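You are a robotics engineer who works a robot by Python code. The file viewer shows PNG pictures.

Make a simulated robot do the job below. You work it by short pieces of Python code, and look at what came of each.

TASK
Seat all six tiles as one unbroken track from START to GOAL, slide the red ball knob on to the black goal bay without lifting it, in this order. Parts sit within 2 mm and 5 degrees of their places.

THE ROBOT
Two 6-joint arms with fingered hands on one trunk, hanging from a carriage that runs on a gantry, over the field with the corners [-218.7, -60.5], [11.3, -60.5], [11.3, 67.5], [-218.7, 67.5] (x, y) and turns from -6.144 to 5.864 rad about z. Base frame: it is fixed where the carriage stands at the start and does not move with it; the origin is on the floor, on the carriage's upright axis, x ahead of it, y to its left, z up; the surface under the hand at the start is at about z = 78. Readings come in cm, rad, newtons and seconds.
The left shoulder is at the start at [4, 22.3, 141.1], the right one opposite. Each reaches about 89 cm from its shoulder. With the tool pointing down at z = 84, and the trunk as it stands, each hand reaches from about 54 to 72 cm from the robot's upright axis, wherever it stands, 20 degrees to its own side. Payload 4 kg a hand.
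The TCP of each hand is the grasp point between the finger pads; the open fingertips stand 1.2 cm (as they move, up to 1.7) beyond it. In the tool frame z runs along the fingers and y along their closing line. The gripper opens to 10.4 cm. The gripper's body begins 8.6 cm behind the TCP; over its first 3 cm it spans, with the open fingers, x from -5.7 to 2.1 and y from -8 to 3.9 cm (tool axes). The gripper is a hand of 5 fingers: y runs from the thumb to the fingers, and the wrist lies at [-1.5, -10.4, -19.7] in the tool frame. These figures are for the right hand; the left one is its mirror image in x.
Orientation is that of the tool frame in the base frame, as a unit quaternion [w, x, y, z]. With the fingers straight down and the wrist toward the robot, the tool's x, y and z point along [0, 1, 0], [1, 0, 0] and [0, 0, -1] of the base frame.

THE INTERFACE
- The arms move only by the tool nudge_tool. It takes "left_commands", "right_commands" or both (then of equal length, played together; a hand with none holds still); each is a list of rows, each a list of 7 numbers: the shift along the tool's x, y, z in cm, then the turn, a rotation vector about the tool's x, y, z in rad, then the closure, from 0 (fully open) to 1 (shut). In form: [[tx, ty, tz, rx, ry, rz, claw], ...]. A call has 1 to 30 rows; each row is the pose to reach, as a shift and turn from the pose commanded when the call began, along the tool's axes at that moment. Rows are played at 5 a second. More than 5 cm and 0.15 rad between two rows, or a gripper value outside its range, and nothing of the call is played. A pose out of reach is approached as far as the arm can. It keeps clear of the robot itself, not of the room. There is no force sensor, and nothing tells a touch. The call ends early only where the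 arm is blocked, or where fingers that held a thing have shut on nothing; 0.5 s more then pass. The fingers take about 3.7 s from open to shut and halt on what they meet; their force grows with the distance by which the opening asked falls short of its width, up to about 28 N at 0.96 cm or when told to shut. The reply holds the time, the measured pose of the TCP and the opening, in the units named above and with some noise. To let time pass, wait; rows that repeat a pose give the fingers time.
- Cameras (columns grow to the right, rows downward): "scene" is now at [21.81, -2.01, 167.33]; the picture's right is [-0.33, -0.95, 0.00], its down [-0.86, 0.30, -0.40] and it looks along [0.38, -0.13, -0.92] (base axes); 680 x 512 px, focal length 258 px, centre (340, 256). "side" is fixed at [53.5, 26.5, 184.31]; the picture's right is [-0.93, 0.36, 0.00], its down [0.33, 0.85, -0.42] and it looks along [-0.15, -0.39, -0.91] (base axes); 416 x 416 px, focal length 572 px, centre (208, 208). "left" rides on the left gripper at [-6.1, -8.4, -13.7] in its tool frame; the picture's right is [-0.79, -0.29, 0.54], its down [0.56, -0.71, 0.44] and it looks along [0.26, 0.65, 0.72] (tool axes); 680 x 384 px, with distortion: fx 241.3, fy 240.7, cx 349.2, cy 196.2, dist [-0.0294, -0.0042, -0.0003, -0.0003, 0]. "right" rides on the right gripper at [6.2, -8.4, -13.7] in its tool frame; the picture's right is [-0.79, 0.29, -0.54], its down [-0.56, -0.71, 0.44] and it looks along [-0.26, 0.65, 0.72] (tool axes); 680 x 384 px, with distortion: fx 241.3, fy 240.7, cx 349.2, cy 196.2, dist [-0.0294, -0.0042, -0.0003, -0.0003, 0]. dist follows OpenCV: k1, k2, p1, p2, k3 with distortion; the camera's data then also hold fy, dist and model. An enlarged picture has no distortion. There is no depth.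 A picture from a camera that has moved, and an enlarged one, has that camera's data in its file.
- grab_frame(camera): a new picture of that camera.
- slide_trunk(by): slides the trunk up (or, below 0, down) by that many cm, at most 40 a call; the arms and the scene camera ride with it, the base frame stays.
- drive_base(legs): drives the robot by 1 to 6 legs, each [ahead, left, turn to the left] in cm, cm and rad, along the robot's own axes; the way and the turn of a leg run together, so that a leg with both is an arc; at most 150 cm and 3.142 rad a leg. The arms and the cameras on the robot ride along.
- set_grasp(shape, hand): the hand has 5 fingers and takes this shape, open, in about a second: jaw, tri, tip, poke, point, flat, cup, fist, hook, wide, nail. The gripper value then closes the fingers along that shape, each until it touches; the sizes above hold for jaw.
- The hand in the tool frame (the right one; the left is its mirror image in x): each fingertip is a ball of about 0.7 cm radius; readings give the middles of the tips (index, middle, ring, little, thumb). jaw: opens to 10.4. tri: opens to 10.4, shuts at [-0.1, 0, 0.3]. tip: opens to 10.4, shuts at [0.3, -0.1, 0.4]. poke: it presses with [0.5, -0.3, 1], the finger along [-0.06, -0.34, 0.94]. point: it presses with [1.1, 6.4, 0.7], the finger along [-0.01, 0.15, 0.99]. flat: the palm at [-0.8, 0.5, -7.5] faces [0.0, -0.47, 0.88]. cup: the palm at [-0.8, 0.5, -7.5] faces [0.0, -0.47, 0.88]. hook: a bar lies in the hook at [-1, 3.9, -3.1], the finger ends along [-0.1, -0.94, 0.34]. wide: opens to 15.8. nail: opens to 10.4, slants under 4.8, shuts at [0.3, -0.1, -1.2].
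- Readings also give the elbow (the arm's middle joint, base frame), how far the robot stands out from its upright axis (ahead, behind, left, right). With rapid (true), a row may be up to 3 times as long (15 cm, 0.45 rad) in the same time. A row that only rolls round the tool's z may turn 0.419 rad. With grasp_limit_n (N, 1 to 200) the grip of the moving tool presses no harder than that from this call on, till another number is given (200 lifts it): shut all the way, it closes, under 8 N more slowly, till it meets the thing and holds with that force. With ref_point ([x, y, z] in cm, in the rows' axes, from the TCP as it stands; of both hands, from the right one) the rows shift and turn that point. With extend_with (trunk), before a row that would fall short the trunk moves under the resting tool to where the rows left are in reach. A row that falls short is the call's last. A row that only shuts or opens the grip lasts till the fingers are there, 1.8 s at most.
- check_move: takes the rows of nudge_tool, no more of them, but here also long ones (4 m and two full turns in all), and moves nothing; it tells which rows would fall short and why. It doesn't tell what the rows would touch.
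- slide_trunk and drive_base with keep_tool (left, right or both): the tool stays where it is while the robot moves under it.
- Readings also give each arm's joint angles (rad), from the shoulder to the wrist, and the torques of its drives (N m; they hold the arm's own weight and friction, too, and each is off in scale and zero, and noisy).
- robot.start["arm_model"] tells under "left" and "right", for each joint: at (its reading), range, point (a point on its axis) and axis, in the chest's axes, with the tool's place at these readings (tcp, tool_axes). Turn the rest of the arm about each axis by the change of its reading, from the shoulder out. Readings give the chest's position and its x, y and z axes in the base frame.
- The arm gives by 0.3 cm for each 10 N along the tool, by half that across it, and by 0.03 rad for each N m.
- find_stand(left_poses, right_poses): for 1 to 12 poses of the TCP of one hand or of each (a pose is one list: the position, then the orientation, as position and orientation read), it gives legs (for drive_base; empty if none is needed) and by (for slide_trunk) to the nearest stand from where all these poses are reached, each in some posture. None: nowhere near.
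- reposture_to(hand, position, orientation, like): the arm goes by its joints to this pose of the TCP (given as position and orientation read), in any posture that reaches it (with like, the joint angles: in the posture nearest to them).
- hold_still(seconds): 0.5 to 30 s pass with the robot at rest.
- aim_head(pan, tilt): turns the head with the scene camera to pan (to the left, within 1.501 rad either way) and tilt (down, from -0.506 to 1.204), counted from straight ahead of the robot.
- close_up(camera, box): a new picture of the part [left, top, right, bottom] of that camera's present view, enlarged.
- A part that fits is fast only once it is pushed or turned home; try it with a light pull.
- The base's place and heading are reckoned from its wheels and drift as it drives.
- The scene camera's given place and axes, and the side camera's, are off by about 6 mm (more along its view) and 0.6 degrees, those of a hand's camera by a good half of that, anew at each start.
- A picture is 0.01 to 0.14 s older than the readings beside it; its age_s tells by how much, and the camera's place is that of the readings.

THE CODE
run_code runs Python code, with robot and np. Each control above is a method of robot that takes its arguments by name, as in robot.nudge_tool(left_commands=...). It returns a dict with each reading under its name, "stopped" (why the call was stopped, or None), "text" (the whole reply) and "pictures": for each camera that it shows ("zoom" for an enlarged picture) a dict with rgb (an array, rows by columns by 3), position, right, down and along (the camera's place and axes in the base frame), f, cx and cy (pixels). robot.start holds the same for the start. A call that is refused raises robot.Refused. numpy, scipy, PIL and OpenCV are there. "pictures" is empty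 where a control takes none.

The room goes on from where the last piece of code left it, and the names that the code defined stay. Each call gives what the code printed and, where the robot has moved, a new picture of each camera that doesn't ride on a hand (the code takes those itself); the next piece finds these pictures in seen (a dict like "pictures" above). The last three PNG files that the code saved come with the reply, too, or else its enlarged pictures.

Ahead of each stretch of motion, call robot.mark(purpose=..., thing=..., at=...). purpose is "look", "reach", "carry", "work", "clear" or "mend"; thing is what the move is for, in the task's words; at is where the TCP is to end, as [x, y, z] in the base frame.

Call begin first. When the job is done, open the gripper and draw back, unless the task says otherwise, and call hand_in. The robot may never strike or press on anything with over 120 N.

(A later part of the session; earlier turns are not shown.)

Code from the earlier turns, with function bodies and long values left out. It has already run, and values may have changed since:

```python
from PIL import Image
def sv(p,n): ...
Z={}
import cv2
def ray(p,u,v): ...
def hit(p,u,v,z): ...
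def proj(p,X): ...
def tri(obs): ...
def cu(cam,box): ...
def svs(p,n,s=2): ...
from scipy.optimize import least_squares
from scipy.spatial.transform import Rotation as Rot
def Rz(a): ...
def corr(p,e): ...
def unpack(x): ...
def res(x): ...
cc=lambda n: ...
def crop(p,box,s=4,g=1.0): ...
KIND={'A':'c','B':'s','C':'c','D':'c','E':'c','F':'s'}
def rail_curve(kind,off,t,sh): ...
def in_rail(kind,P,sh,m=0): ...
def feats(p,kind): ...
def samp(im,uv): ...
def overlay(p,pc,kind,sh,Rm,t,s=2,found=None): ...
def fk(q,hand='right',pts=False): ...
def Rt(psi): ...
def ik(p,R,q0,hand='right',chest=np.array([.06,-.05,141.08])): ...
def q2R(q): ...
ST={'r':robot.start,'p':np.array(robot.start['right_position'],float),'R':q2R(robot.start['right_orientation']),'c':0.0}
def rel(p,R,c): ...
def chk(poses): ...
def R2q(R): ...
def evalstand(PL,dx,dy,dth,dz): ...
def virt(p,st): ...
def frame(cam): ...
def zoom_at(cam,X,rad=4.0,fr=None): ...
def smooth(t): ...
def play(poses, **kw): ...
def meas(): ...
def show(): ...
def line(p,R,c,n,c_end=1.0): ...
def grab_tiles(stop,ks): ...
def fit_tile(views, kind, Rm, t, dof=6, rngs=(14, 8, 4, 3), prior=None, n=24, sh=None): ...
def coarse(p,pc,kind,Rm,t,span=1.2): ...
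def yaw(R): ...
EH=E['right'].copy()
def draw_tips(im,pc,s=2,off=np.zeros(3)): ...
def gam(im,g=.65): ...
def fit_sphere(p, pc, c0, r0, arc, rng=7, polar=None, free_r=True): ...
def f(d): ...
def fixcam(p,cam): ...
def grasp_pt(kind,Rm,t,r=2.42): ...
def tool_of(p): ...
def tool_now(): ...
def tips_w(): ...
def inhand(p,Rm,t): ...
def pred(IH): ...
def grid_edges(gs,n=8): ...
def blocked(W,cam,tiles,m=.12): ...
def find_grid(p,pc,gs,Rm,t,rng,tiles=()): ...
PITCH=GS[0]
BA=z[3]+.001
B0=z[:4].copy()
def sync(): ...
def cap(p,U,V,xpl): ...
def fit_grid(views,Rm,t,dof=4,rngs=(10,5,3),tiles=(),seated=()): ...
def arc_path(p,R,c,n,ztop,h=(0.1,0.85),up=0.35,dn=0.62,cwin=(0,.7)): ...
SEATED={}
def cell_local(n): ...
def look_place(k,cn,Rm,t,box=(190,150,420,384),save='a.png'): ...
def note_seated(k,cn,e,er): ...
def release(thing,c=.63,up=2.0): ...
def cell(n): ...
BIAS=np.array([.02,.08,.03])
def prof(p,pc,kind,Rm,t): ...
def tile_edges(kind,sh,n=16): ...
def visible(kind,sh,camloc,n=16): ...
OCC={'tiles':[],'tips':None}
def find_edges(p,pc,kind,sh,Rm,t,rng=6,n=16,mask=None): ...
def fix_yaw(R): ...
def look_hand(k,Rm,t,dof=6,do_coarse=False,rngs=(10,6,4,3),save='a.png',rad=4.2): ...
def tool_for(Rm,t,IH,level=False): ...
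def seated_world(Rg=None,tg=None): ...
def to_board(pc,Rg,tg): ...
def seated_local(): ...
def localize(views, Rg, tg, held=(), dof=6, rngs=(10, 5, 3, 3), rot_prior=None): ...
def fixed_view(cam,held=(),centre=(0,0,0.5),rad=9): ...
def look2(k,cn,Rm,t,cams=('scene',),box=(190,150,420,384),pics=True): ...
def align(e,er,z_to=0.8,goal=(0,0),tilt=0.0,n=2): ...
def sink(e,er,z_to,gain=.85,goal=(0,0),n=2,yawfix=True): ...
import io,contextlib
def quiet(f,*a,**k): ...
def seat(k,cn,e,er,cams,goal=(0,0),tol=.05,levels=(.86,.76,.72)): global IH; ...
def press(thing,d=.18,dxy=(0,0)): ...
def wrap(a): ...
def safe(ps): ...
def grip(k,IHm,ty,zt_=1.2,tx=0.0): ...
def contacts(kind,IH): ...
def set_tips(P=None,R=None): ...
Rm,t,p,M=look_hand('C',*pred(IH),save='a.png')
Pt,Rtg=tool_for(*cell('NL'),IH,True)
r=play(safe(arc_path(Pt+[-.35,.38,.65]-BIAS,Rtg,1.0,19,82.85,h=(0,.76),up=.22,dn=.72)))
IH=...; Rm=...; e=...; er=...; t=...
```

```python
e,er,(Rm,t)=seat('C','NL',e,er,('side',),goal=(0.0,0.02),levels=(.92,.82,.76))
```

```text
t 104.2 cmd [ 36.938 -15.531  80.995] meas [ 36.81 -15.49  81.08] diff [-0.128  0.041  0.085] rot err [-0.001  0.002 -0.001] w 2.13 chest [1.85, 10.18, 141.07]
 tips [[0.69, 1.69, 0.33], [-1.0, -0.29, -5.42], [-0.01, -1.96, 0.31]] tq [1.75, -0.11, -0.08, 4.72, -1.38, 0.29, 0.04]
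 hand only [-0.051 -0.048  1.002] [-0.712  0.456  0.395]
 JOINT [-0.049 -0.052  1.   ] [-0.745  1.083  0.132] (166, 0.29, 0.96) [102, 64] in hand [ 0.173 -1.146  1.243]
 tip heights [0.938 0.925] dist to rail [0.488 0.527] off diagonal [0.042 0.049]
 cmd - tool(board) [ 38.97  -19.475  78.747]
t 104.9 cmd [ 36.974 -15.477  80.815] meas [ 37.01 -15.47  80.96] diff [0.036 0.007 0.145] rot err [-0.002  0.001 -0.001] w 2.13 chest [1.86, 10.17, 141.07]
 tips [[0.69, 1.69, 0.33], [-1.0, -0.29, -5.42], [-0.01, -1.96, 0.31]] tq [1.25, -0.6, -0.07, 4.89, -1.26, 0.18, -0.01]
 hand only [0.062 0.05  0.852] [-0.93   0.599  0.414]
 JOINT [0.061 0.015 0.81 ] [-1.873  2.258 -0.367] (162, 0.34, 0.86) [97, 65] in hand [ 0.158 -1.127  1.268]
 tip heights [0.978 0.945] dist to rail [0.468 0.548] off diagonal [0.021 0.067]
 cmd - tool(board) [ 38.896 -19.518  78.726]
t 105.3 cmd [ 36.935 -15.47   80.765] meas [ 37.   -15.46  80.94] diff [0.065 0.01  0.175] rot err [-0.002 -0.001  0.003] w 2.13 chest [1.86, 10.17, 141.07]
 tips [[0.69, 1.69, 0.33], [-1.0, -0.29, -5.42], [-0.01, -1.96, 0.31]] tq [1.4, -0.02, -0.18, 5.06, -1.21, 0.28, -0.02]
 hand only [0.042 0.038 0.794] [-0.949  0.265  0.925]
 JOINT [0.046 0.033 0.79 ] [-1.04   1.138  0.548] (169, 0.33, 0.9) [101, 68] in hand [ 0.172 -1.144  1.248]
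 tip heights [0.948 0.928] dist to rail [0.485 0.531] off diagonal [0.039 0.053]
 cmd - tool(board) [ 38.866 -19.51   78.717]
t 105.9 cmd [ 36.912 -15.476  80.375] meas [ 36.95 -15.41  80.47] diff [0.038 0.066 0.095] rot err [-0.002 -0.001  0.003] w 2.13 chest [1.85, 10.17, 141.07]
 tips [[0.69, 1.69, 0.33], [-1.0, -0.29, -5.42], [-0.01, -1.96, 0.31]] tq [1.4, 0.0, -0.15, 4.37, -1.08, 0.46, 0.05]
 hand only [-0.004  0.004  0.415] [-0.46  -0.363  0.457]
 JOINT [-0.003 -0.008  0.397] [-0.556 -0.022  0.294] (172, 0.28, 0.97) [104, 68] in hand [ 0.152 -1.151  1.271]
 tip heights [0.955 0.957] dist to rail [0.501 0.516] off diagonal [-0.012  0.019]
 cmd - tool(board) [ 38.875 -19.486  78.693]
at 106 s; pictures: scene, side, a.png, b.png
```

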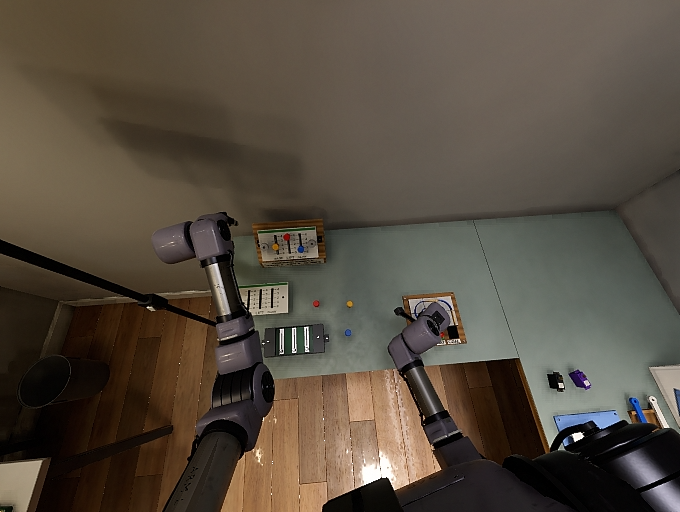

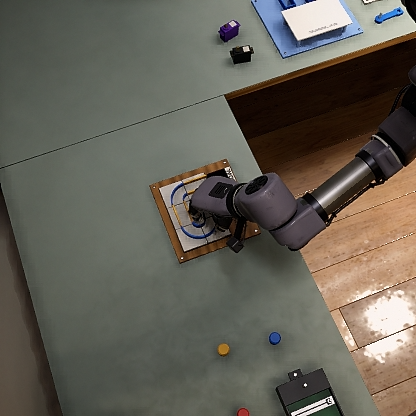

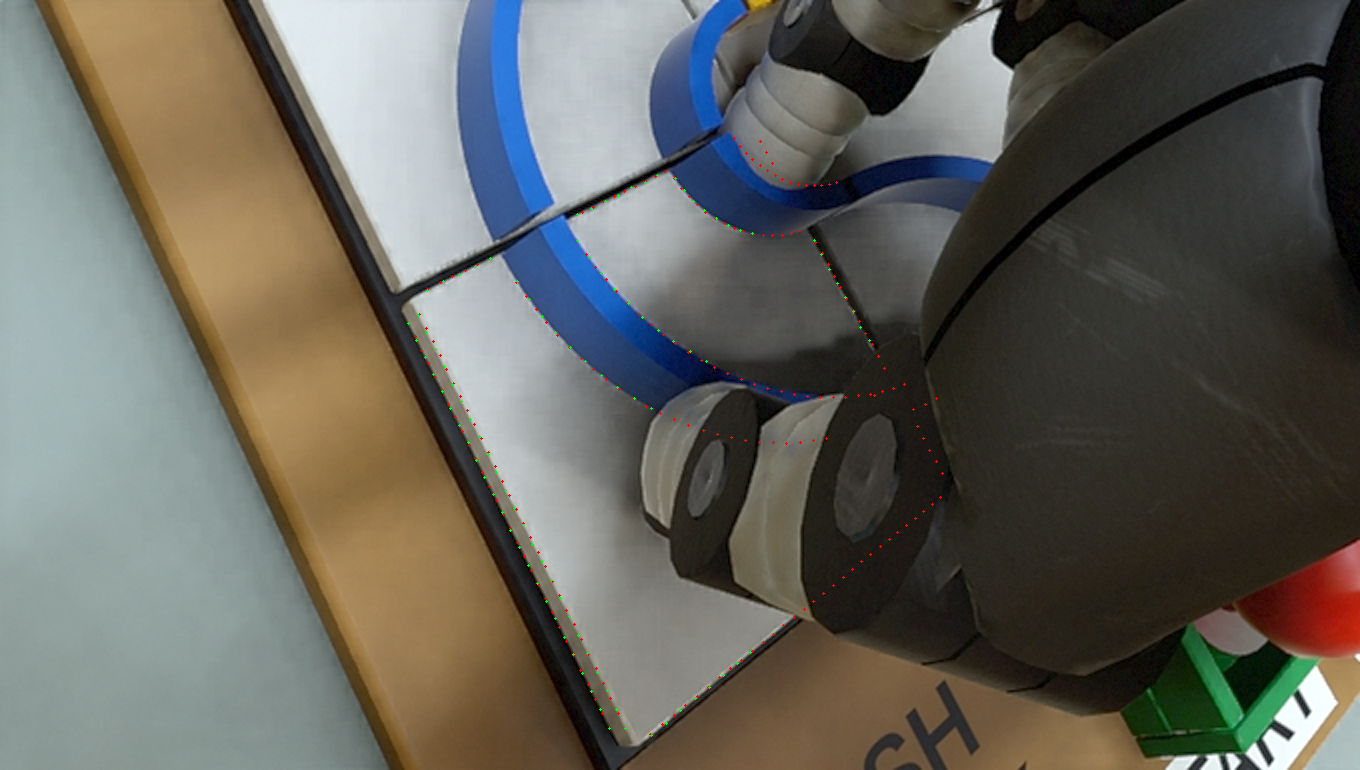

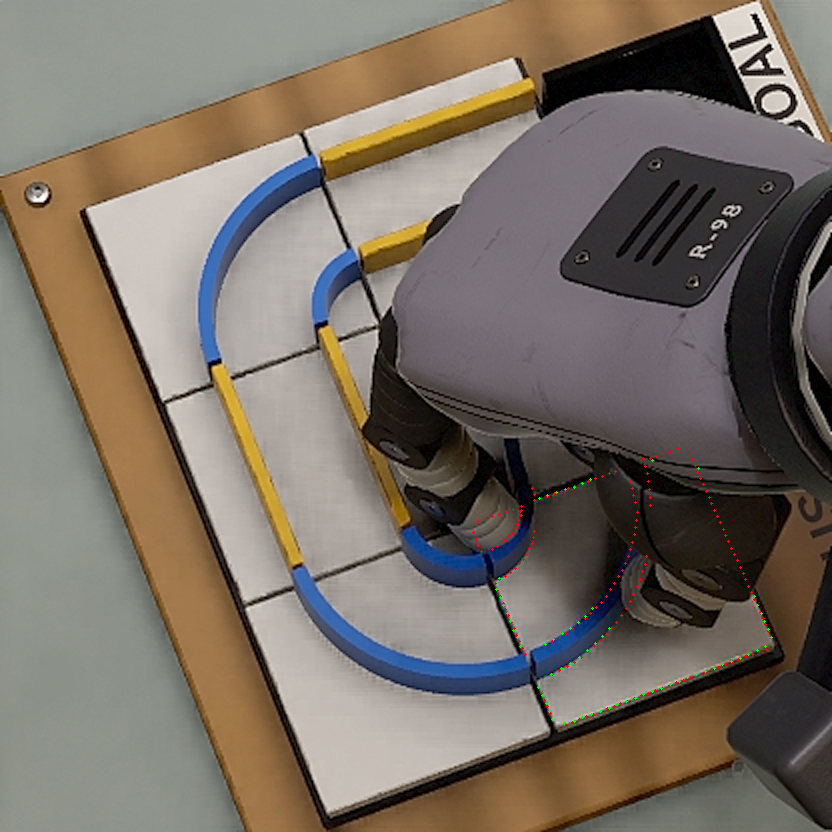

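```python
press('last curved tile',.08)
p0=ST['p'].copy();R_=ST['R']
robot.mark(purpose='clear',thing='last curved tile',at=[float(v) for v in p0+[0,0,4.3]])
r=play([(p0+[0,0,.15],R_,.71),(p0+[0,0,.15],R_,.65)]+[(p0+[0,0,dz],R_,.65) for dz in (.45,1.3,2.6,3.8,4.3)]); show()
_,e,er,_=quiet(look2,'C','NL',Rm,t,cams=('side',),pics=False); note_seated('C','NL',e,er*[0,0,1])
KB=np.array([31.25,-19.4,81.0])
pk=zoom_at('right',KB,4); svs(frame('right'),'a.png')
if pk is not None: Image.fromarray(gam(cv2.resize(pk['rgb'],None,fx=2,fy=2,interpolation=cv2.INTER_CUBIC))).save('b.png')
# knob from the first pictures, in the board frame
def old_to_board(X): return Rz(-B0[3])@(X-B0[:3])
X0,_=tri([(cc('side_board'),286,155),(cc('scene_board'),381.5,337),(cc('r0_knob'),213,163)])
def ball_pts(p,pc,c,r):
    im=cv2.GaussianBlur(p['rgb'].astype(np.float32),(0,0),.7);F=im[...,0]-im[...,1]
    d=c-pc['position'];D=np.linalg.norm(d);d/=D;a=np.cross(d,[1.,0,0]);a/=np.linalg.norm(a);b=np.cross(d,a)
    an=np.linspace(0,2*np.pi,60,endpoint=False);uv=proj(pc,c+r*(np.cos(an)[:,None]*a+np.sin(an)[:,None]*b));c2=proj(pc,c)
    nn=uv-c2;L=np.linalg.norm(nn,axis=1);nn/=L[:,None];ss=np.arange(-.2,.2,.003)*L.mean();Ln=uv[:,None]+ss[None,:,None]*nn[:,None]
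    g=samp(F,Ln-.75*nn[:,None])-samp(F,Ln+.75*nn[:,None]);j=g.argmax(1);ok=g.max(1)>8
    return np.array([ray(pc,*q) for q in Ln[np.arange(60),j][ok]])
def fit_ball(views,c,r,free_r=True):
    for it in range(2):
        RS=[(pc['position'],ball_pts(p,pc,c,r)) for p,pc in views]
        s=least_squares(lambda z:np.concatenate([np.linalg.norm(np.cross(z[:3]-o,d),axis=1)-z[3] for o,d in RS if len(d)]+[[0 if free_r else (z[3]-r)*1]*200]),np.r_[c,r],loss='soft_l1',f_scale=.02)
        c=s.x[:3];r=s.x[3] if free_r else r
    return c,r,[len(d) for o,d in RS]
c,RB,n=fit_ball([(Z[k],cc(k)) for k in ('side_board','scene_board','r0_knob')],X0,1.15);BALL0=old_to_board(c);print('ball',BALL0,RB,n)
pc=cc('r0_knob')
for nm,(U,V),z_ in [('start floor front l',(581,96),.45),('start wall top front l',(542,73),1.47),('start wall top inner front r',(750,168),1.47),('start wall outer front r',(773,178),1.47),('start back inner top r',(454,489),1.47),('goal back inner top l',(722,597),1.47),('goal back inner top r',(915,676),1.47),('goal back outer top l',(675,617),1.47),('goal back outer r',(916,711),1.47),('goal wall top front l',(971,267),1.47),('goal wall top front r',(1183,363),1.47),('goal floor front l',(1000,286),.45),('goal floor front r',(1158,356),.45)]:
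    print(nm,old_to_board(hit(pc,(U+.5)/2-.5,(V+.5)/2-.5,B0[2]+z_)))
```

```text
t 106.2 cmd [ 36.912 -15.476  80.295] meas [ 36.95 -15.42  80.47] diff [0.038 0.056 0.175] rot err [0.    0.    0.003] w 2.15 chest [1.85, 10.17, 141.07]
 tips [[0.69, 1.69, 0.33], [-1.0, -0.29, -5.42], [-0.01, -1.96, 0.31]] tq [1.45, 0.08, -0.08, 3.93, -0.94, 0.4, 0.01]
t 108.9 cmd [ 36.912 -15.476  84.595] meas [ 36.98 -15.5   84.73] diff [ 0.068 -0.024  0.135] rot err [-0.002 -0.001  0.003] w 3.51 chest [1.85, 10.17, 141.07]
 tips [[0.74, 2.57, 0.4], [-1.03, -0.42, -4.73], [0.01, -2.66, 0.26]] tq [1.36, -0.54, -0.17, 4.63, -1.32, 0.29, 0.0]
 hand only [0.013 0.031 0.415] [ 0.031 -0.164  0.522]
 JOINT [0.009 0.024 0.405] [-0.052 -0.11   0.465] (227, 0.33, 0.96) [133, 94] in hand [ 0.232 -1.232  5.455]
 tip heights [5.09  5.181] dist to rail [0.831 1.178] off diagonal [ 0.199 -0.036]
 cmd - tool(board) [ 38.921 -19.43   78.723]
ball [-7.63   0.001  2.663] 1.0790351739315 [60, 60, 60]
start floor front l [-5.179  1.077  0.45 ]
start wall top front l [-5.193  1.319  1.47 ]
start wall top inner front r [-5.205 -1.068  1.47 ]
start wall outer front r [-5.202 -1.335  1.47 ]
start back inner top r [-8.817 -1.106  1.47 ]
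goal back inner top l [-8.821 -3.96   1.47 ]
goal back inner top r [-8.833 -6.129  1.47 ]
goal back outer top l [-9.117 -3.715  1.47 ]
goal back outer r [-9.105 -6.372  1.47 ]
goal wall top front l [-5.202 -3.712  1.47 ]
goal wall top front r [-5.208 -6.384  1.47 ]
goal floor front l [-5.195 -4.01   0.45 ]
goal floor front r [-5.186 -6.043  0.45 ]
at 109 s; pictures: scene, side, a.png, b.png
```

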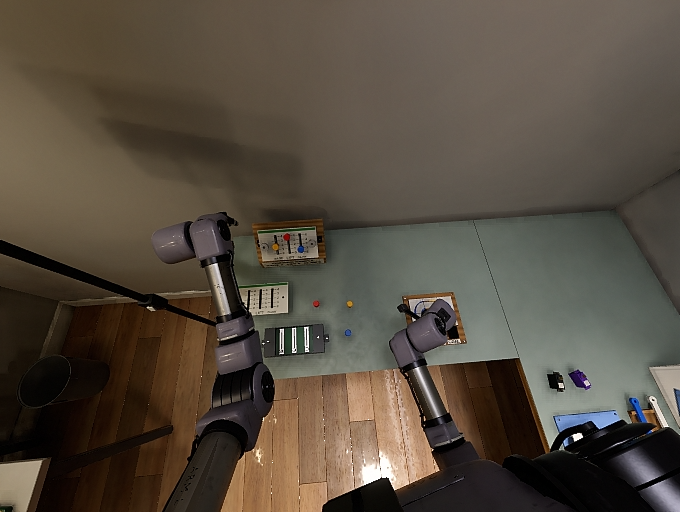

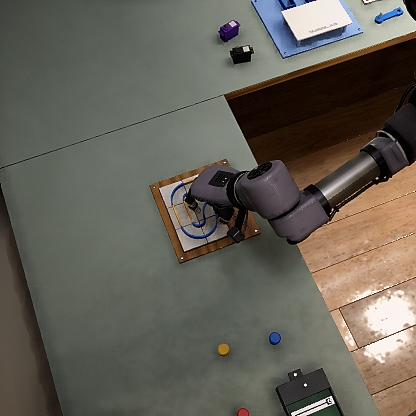

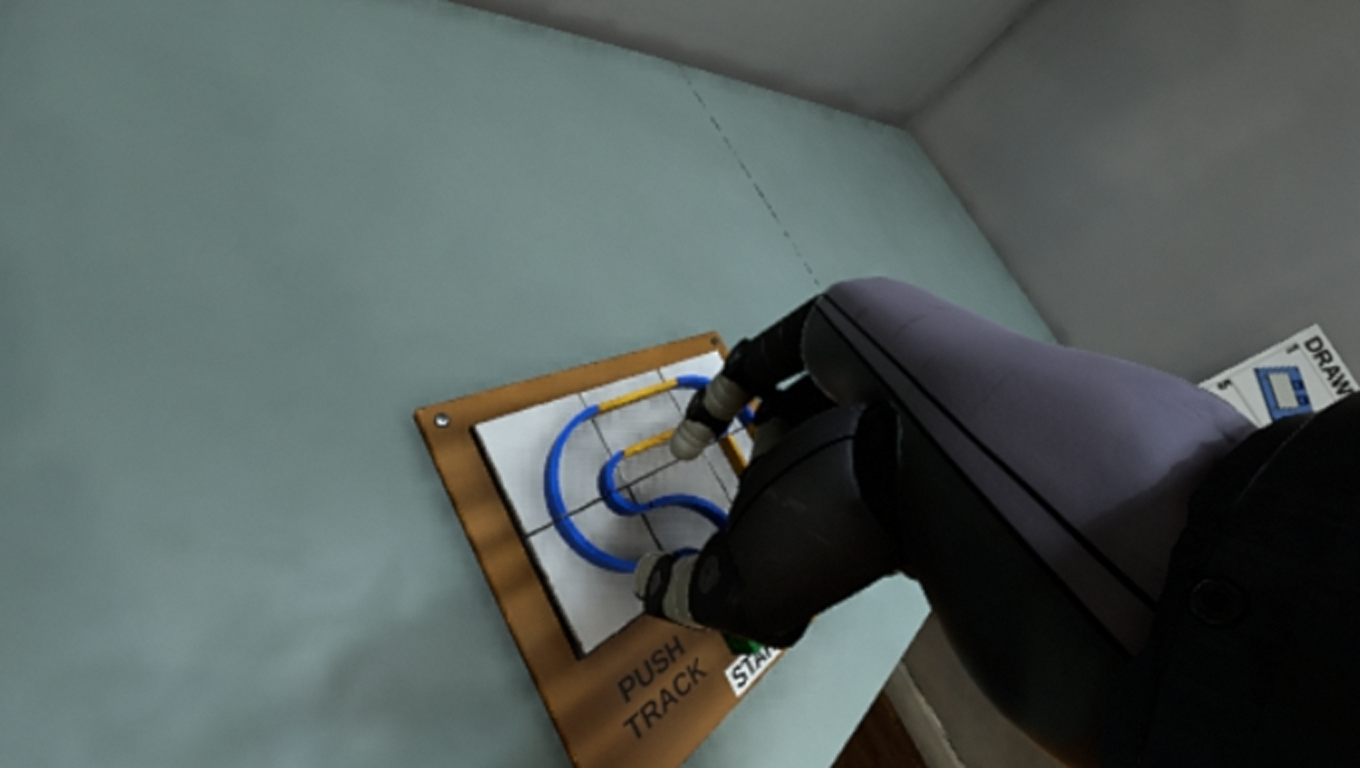

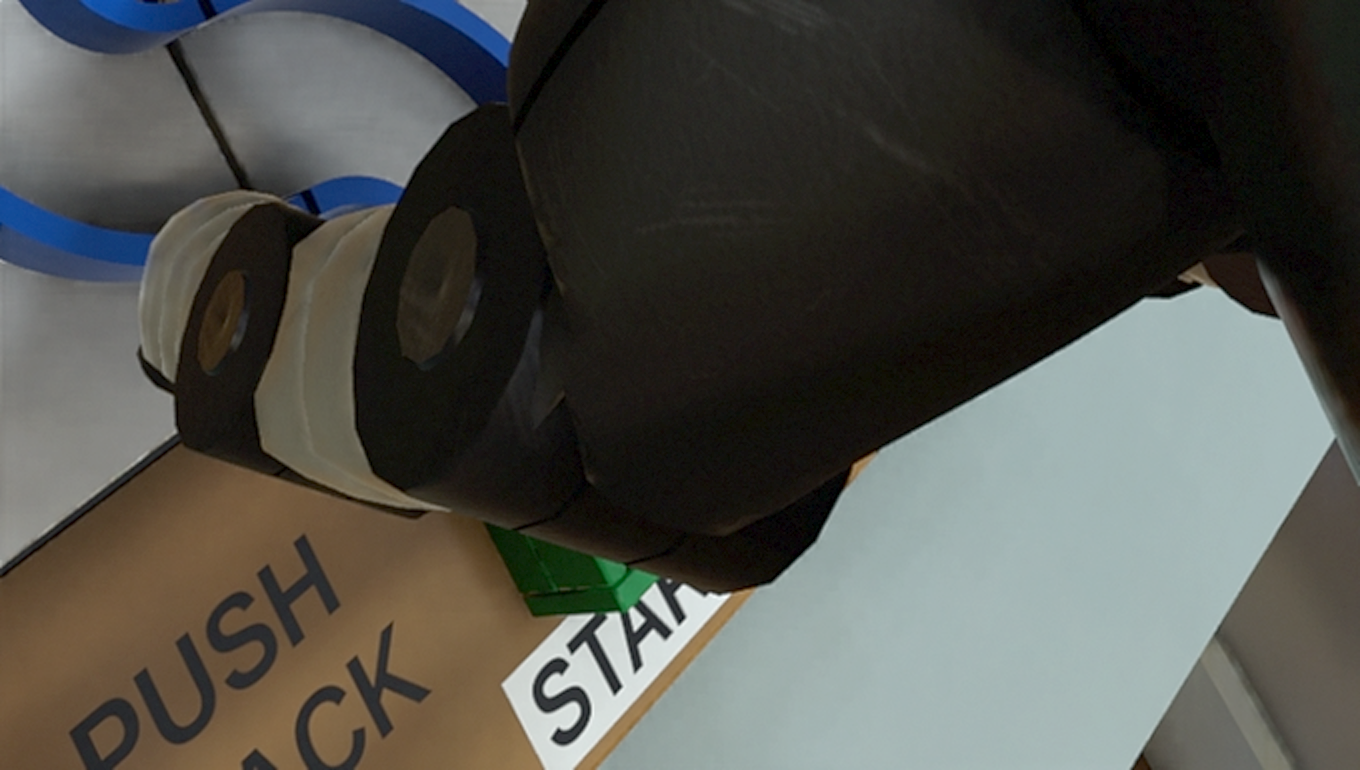

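```python
BC=np.array([38.84,-19.46,78.77])
def bw(x): return BC+Rz(BA)@np.array(x,float)
RK=Rt(5)
PK=bw(BALL0)+[0,0,.58]-RK@np.array([-.08,0.1,0])
robot.mark(purpose='reach',thing='red ball knob',at=[float(v) for v in PK])
r=robot.set_grasp(shape='tri',hand='right');ST['r']=r;ST['c']=0.0
r=play(arc_path(PK,RK,0.63,16,84.6,h=(0,.7),dn=.62,cwin=(0,.8))); show()
def look_ball(guess,pics=True,hand=True):
    OCC['tips']=None
    views=[]
    with contextlib.redirect_stdout(io.StringIO()):
        views=[fixed_view(c,(),centre=(-2,0,.5),rad=9.5) for c in ('scene','side')]
    if hand:
        p=cu('right',(215,150,430,345));pc=corr(p,EH)
        Rg,tg,q=localize([(p,pc)],Rz(BA),BC,(),6,(10,6,3,3));views.append((p,to_board(pc,Rg,tg)))
        P,R=tool_of(p);Pl,RL=Rg.T@(P-tg),Rg.T@R
    c,_,n=fit_ball(views,np.array(guess,float),RB,False)
    c,_,n=fit_ball(views,c,RB,False)
    c2,r2,_=fit_ball(views[:2],c,RB,False)
    print(' ball',c,n,'fixed only',c2)
    if hand: print(' in hand',RL.T@(c-Pl),'tool',Pl,q,'cmd - tool',ST['p']-Rz(BA)@Pl)
    if pics:
        for (pp,pb),nm in zip(views,('a.png','b.png','c.png')):
            im=cv2.resize(pp['rgb'],None,fx=2,fy=2,interpolation=cv2.INTER_CUBIC);u,v=proj(pb,c)[0]
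            cv2.circle(im,(int(2*u+.5),int(2*v+.5)),3,(0,255,0),-1);Image.fromarray(gam(im)).save(nm)
    return c,views
cb,views=look_ball(BALL0)
def check_tiles(views):
    OCC['tiles']=seated_local()
    for cn,(k,R_,t_) in SEATED.items():
        Rl,tl,M,q=fit_tile(views,KIND[k],R_,t_,6,(3,2,2));Rc,tc=cell_local(cn)
        print(cn,k,tl-tc,np.degrees(Rot.from_matrix(Rl@Rc.T).as_rotvec()),q,[len(m[1]) for m in M])
check_tiles(views)
```

```text
t 113.5 cmd [ 31.104 -19.335  82.013] meas [ 30.96 -19.34  82.11] diff [-0.144 -0.005  0.097] rot err [-0.001  0.001  0.002] w 3.86 chest [1.86, 10.17, 141.07]
 tips [[0.78, 2.63, 0.37], [-1.04, 2.59, 0.46], [0.0, -2.78, 0.31]] tq [-2.7, 2.65, -0.07, 4.3, -0.94, 0.88, 0.03]
 ball [-7.644  0.03   2.701] [60, 51, 60] fixed only [-7.648  0.005  2.664]
 in hand [-0.059  0.093  0.572] tool [-7.743  0.083  3.272] (198, 0.28, 0.92) cmd - tool [ 38.846 -19.472  78.741]
FL E [0.018 0.034 0.414] [ 0.296 -0.139  0.389] (330, 0.18, 1.0) [134, 137, 59]
NR F [ 0.021 -0.011  0.389] [ 0.084 -0.1   -0.092] (210, 0.24, 0.98) [60, 136, 14]
FM B [0.008 0.056 0.446] [ 0.572  0.017 -0.022] (375, 0.2, 0.93) [179, 151, 45]
FR A [0.025 0.039 0.405] [0.119 0.024 0.017] (307, 0.11, 0.99) [147, 137, 23]
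NM D [ 0.017 -0.015  0.406] [ 0.406 -0.017  0.007] (252, 0.2, 0.94) [78, 103, 71]
NL C [0.006 0.01  0.408] [0.343 0.292 0.506] (431, 0.24, 0.99) [137, 137, 157]
at 113 s; pictures: scene, side, a.png, b.png, c.png
```

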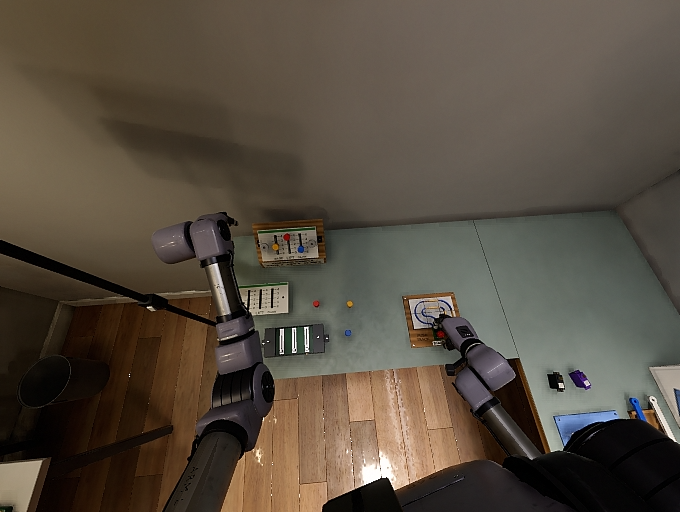

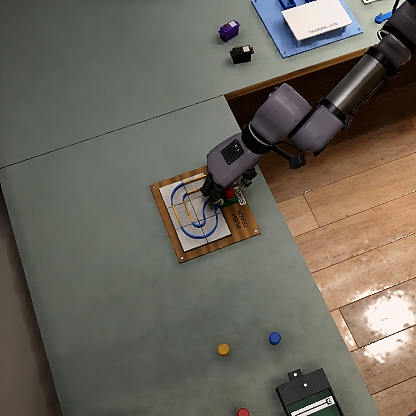

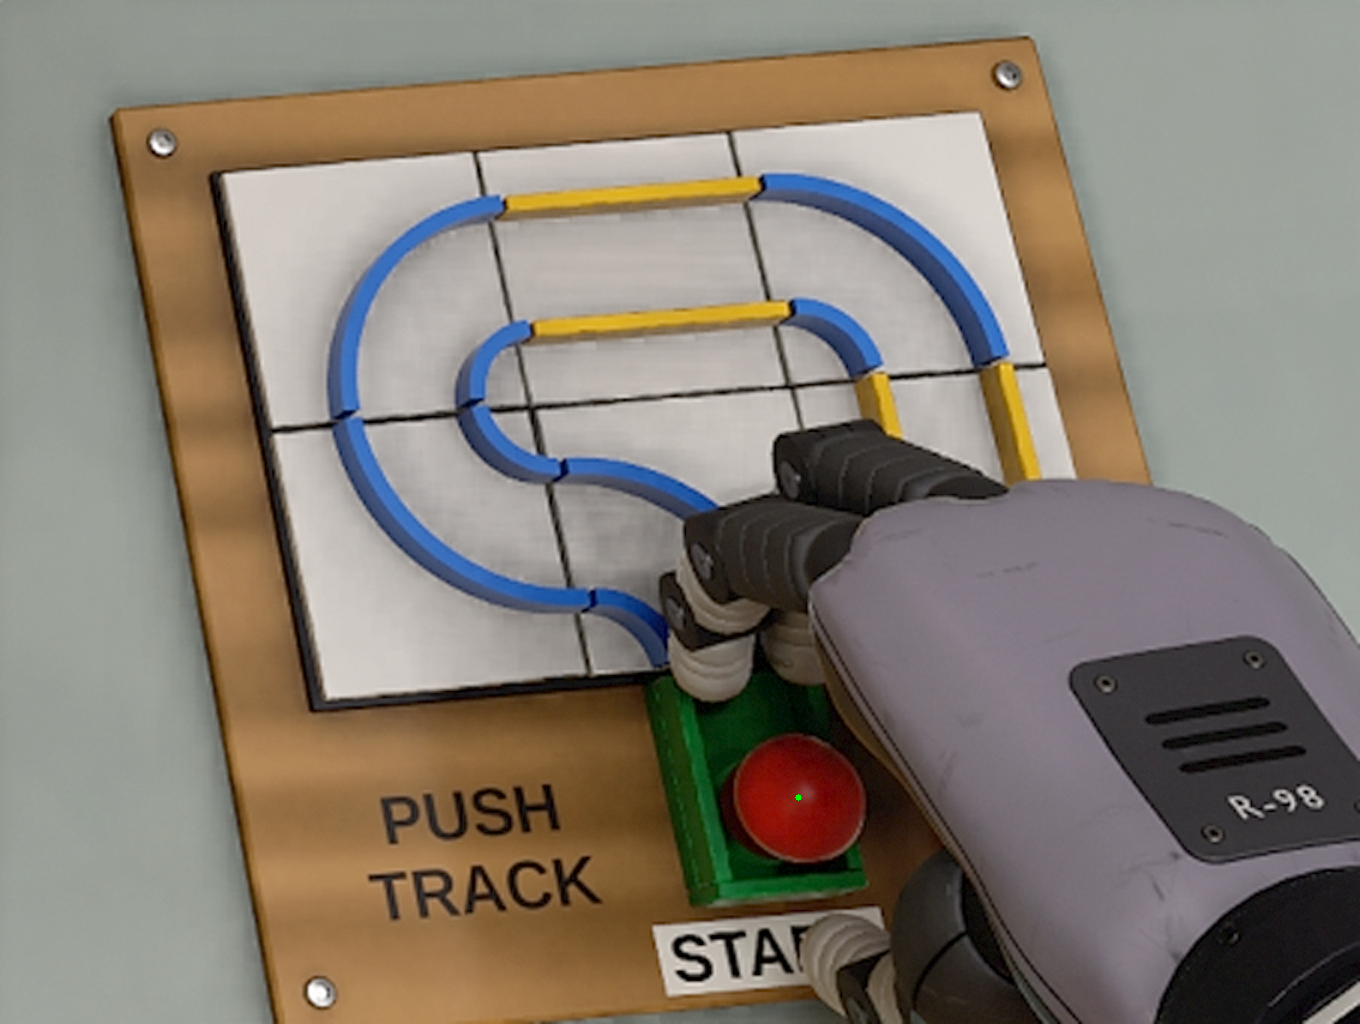

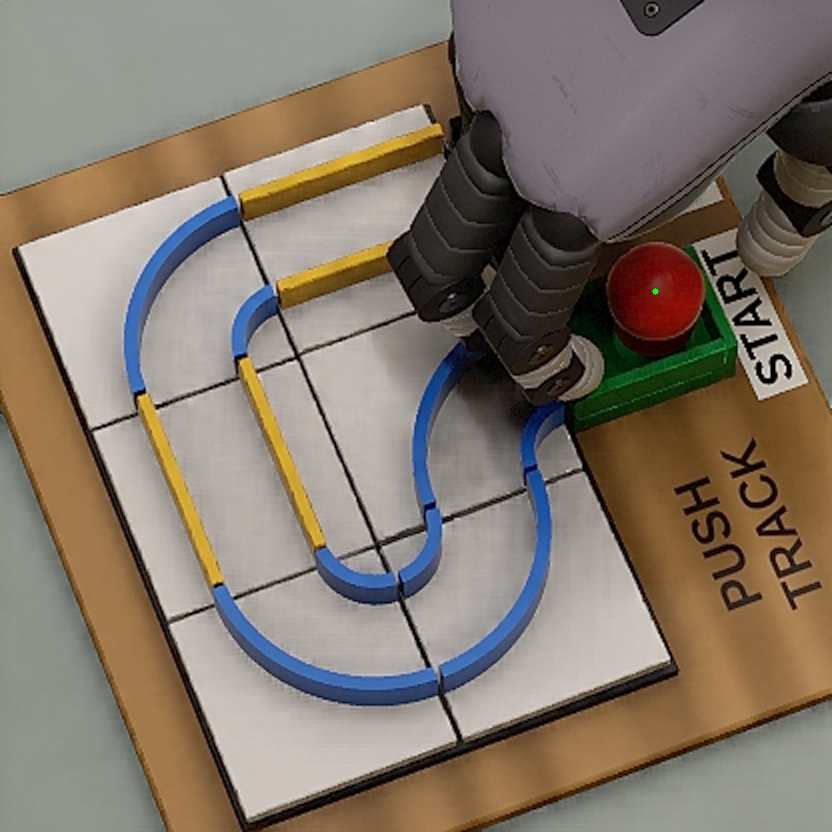

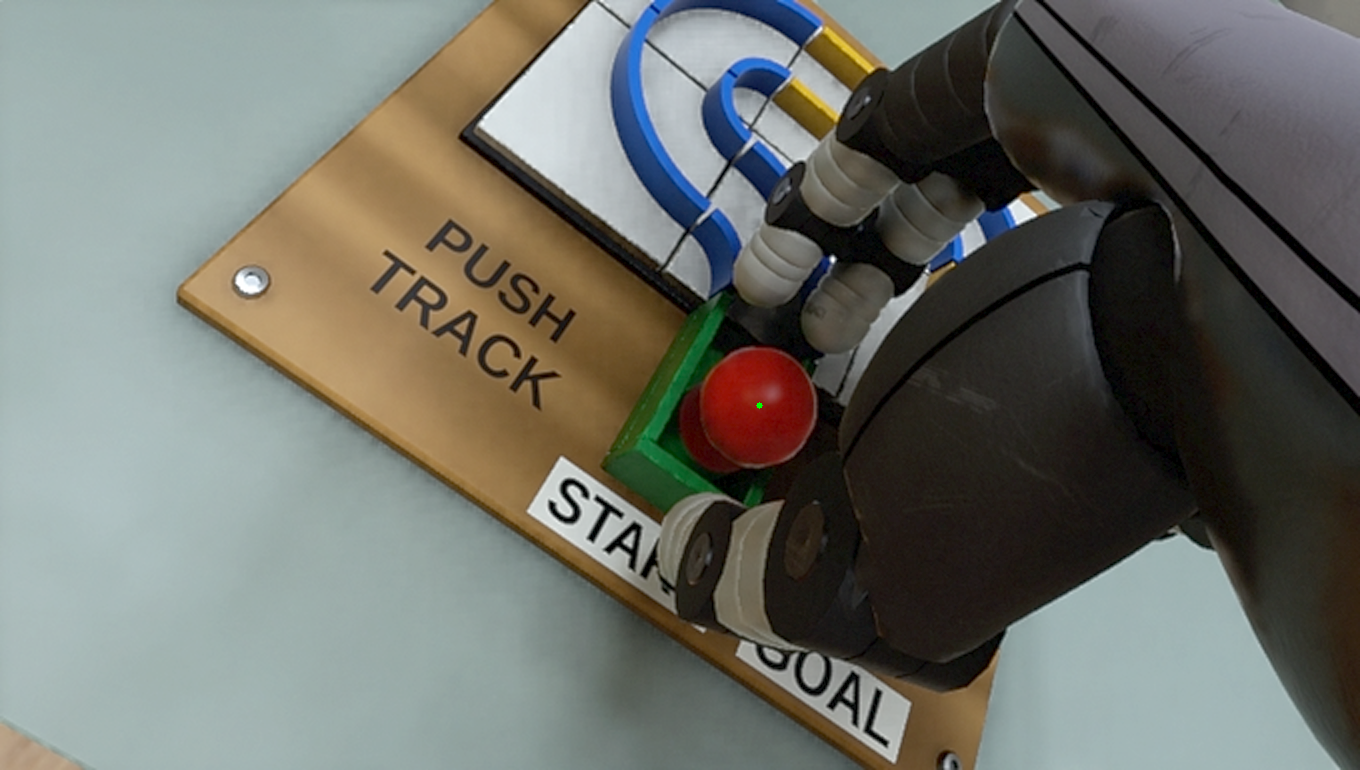

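```python
def update_tiles(views):
    OCC['tiles']=seated_local()
    for cn,(k,R_,t_) in list(SEATED.items()):
        Rl,tl,M,q=fit_tile(views,KIND[k],fix_yaw(R_),np.r_[t_[:2],.41],3,(3,2,2));SEATED[cn]=(k,Rl,tl)
update_tiles(views[:2])
p0=ST['p']+[0,0,-.08]
r=play([(p0,RK,.69),(p0,RK,.75),(p0,RK,1.0)],grasp_limit_n=2.5); show()
cb,views=look_ball(BALL0)
```

```text
t 115.8 cmd [ 31.104 -19.335  81.933] meas [ 30.96 -19.35  82.12] diff [-0.144 -0.015  0.187] rot err [-0.001  0.001  0.002] w 1.46 chest [1.86, 10.17, 141.07]
 tips [[0.7, 1.39, 0.45], [-0.96, 1.35, 0.45], [-0.08, -1.65, 0.32]] tq [-3.21, 3.09, -0.07, 4.6, -0.8, 0.67, -0.01]
 ball [-7.737 -0.05   2.659] [41, 37, 43] fixed only [-7.741 -0.056  2.632]
 in hand [-0.068 -0.01   0.628] tool [-7.732  0.017  3.287] (187, 0.25, 0.9) cmd - tool [ 38.835 -19.406  78.645]
at 116 s; pictures: scene, side, a.png, b.png, c.png
```

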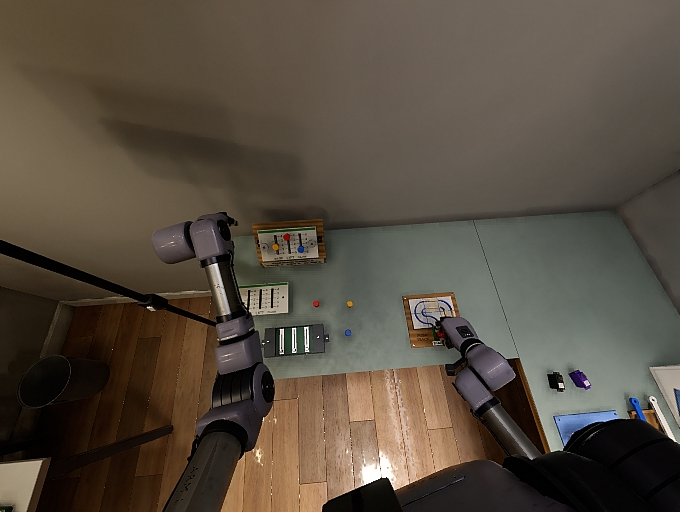

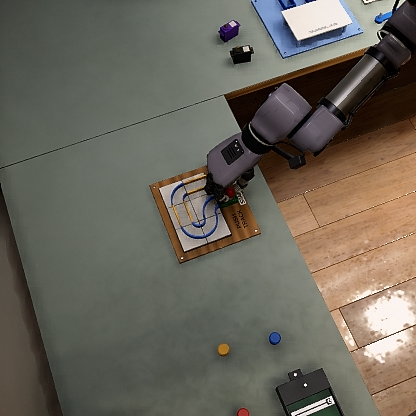

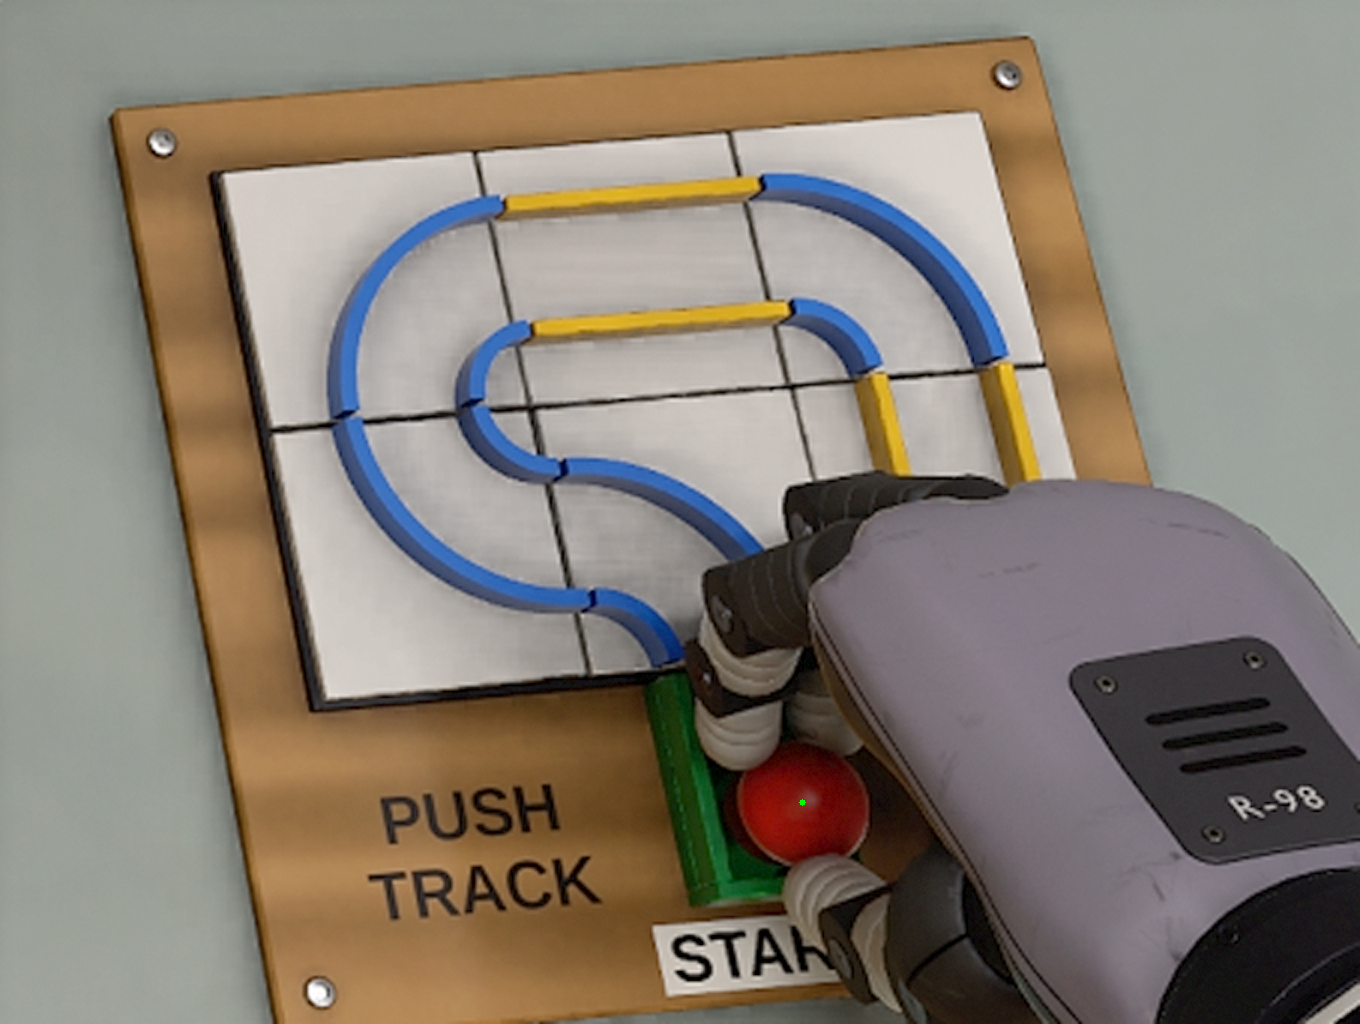

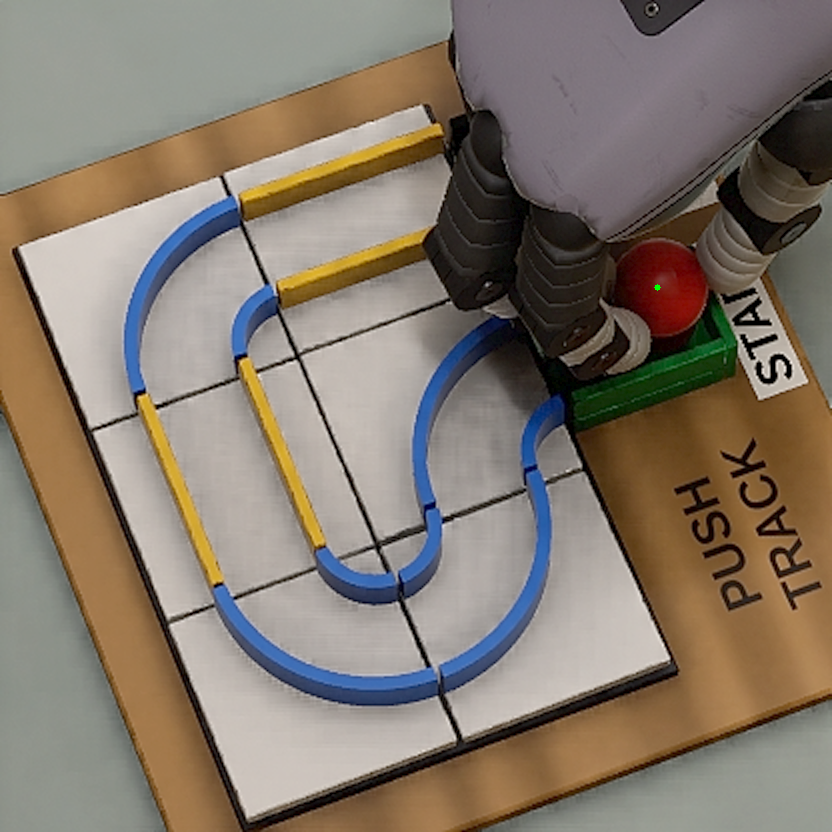

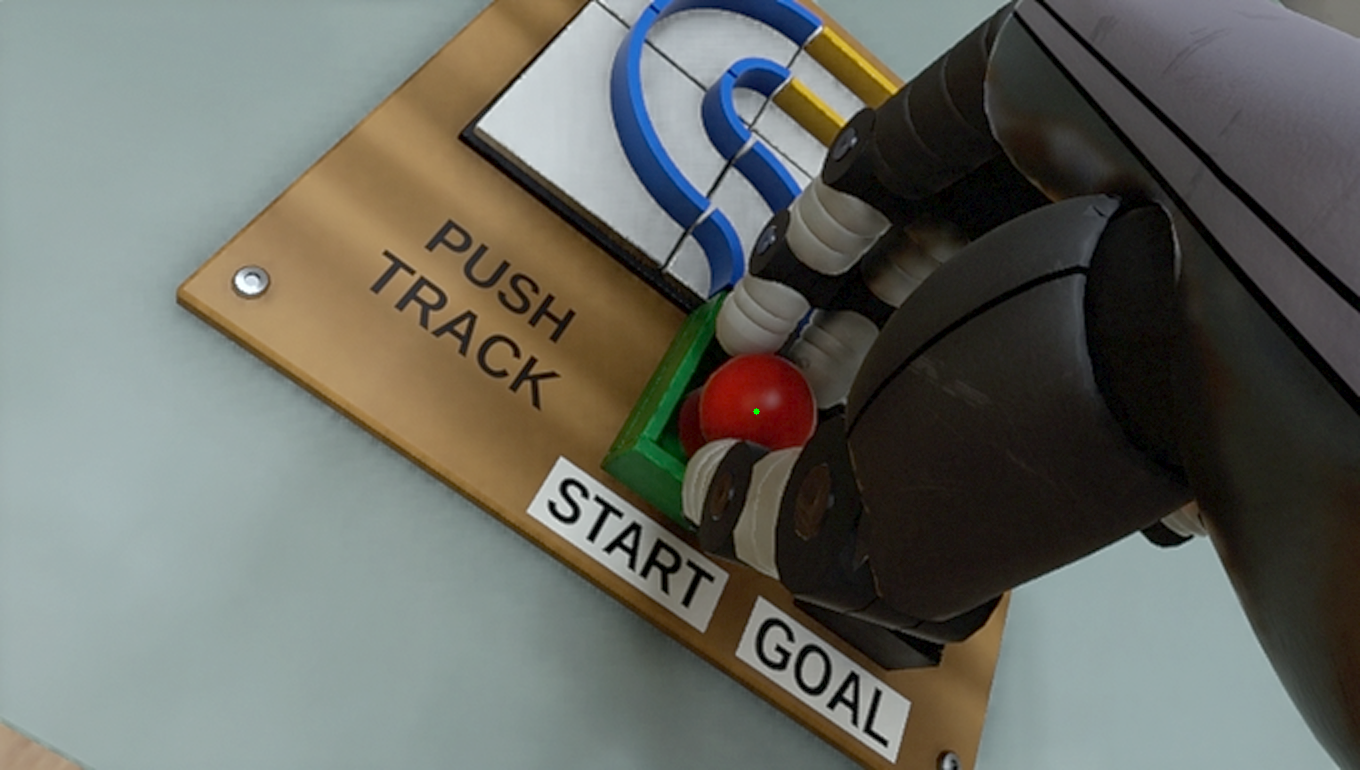

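```python
h_=PITCH/2;qa=np.pi/2*h_
L0=7.73-PITCH; SEG=np.cumsum([L0,qa,qa,qa,PITCH,qa,7.62])
def track(s):
    if s<SEG[0]: return np.array([-7.73+s,0])
    if s<SEG[1]: a=(s-SEG[0])/h_; return np.array([-PITCH+h_*np.sin(a),h_-h_*np.cos(a)])
    if s<SEG[3]: a=(s-SEG[1])/h_; return np.array([-h_*np.cos(a),h_+h_*np.sin(a)])
    if s<SEG[4]: return np.array([h_,h_-(s-SEG[3])])
    if s<SEG[5]: a=(s-SEG[4])/h_; return np.array([h_*np.cos(a),-h_-h_*np.sin(a)])
    return np.array([-(s-SEG[5]),-PITCH])
print(SEG)
KO={'off':np.array([38.83,-19.44,0])-(RK@np.array([-.068,-.01,0])),'z':81.98,'s':0.0}
def kp(s): return np.r_[(KO['off']+Rz(BA)@np.r_[track(s),0])[:2],KO['z']]
def slide(s1,step=.5):
    s0=KO['s'];n=int(np.ceil((s1-s0)/step))+1;w=np.ones(n);w[0]=w[-1]=.5
    ss=s0+np.cumsum(w)/w.sum()*(s1-s0)
    r=play([(kp(s),RK,1.0) for s in ss]);KO['s']=s1;show();return r
robot.mark(purpose='work',thing='red ball knob',at=[float(v) for v in kp(SEG[-1])])
slide(4.7,.45)
print('want',track(KO['s']));cb,views=look_ball(np.r_[track(KO['s']),2.66])
```

```text
[ 2.708  6.652 10.597 14.541 19.563 23.508 31.128]
t 118.6 cmd [ 35.607 -18.599  81.98 ] meas [ 35.58 -18.59  82.1 ] diff [-0.027  0.009  0.12 ] rot err [-0.001  0.001  0.002] w 1.4 chest [1.85, 10.17, 141.07]
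 tips [[0.7, 1.39, 0.45], [-0.96, 1.35, 0.45], [-0.08, -1.65, 0.32]] tq [-1.07, 3.11, 0.05, 4.65, -0.89, 0.65, -0.07]
want [-3.233  0.75 ]
 ball [-3.249  0.703  2.65 ] [38, 39, 44] fixed only [-3.248  0.715  2.687]
 in hand [-0.109 -0.007  0.646] tool [-3.252  0.814  3.296] (283, 0.23, 0.86) cmd - tool [ 38.853 -19.436  78.684]
at 119 s; pictures: scene, side, a.png, b.png, c.png
```

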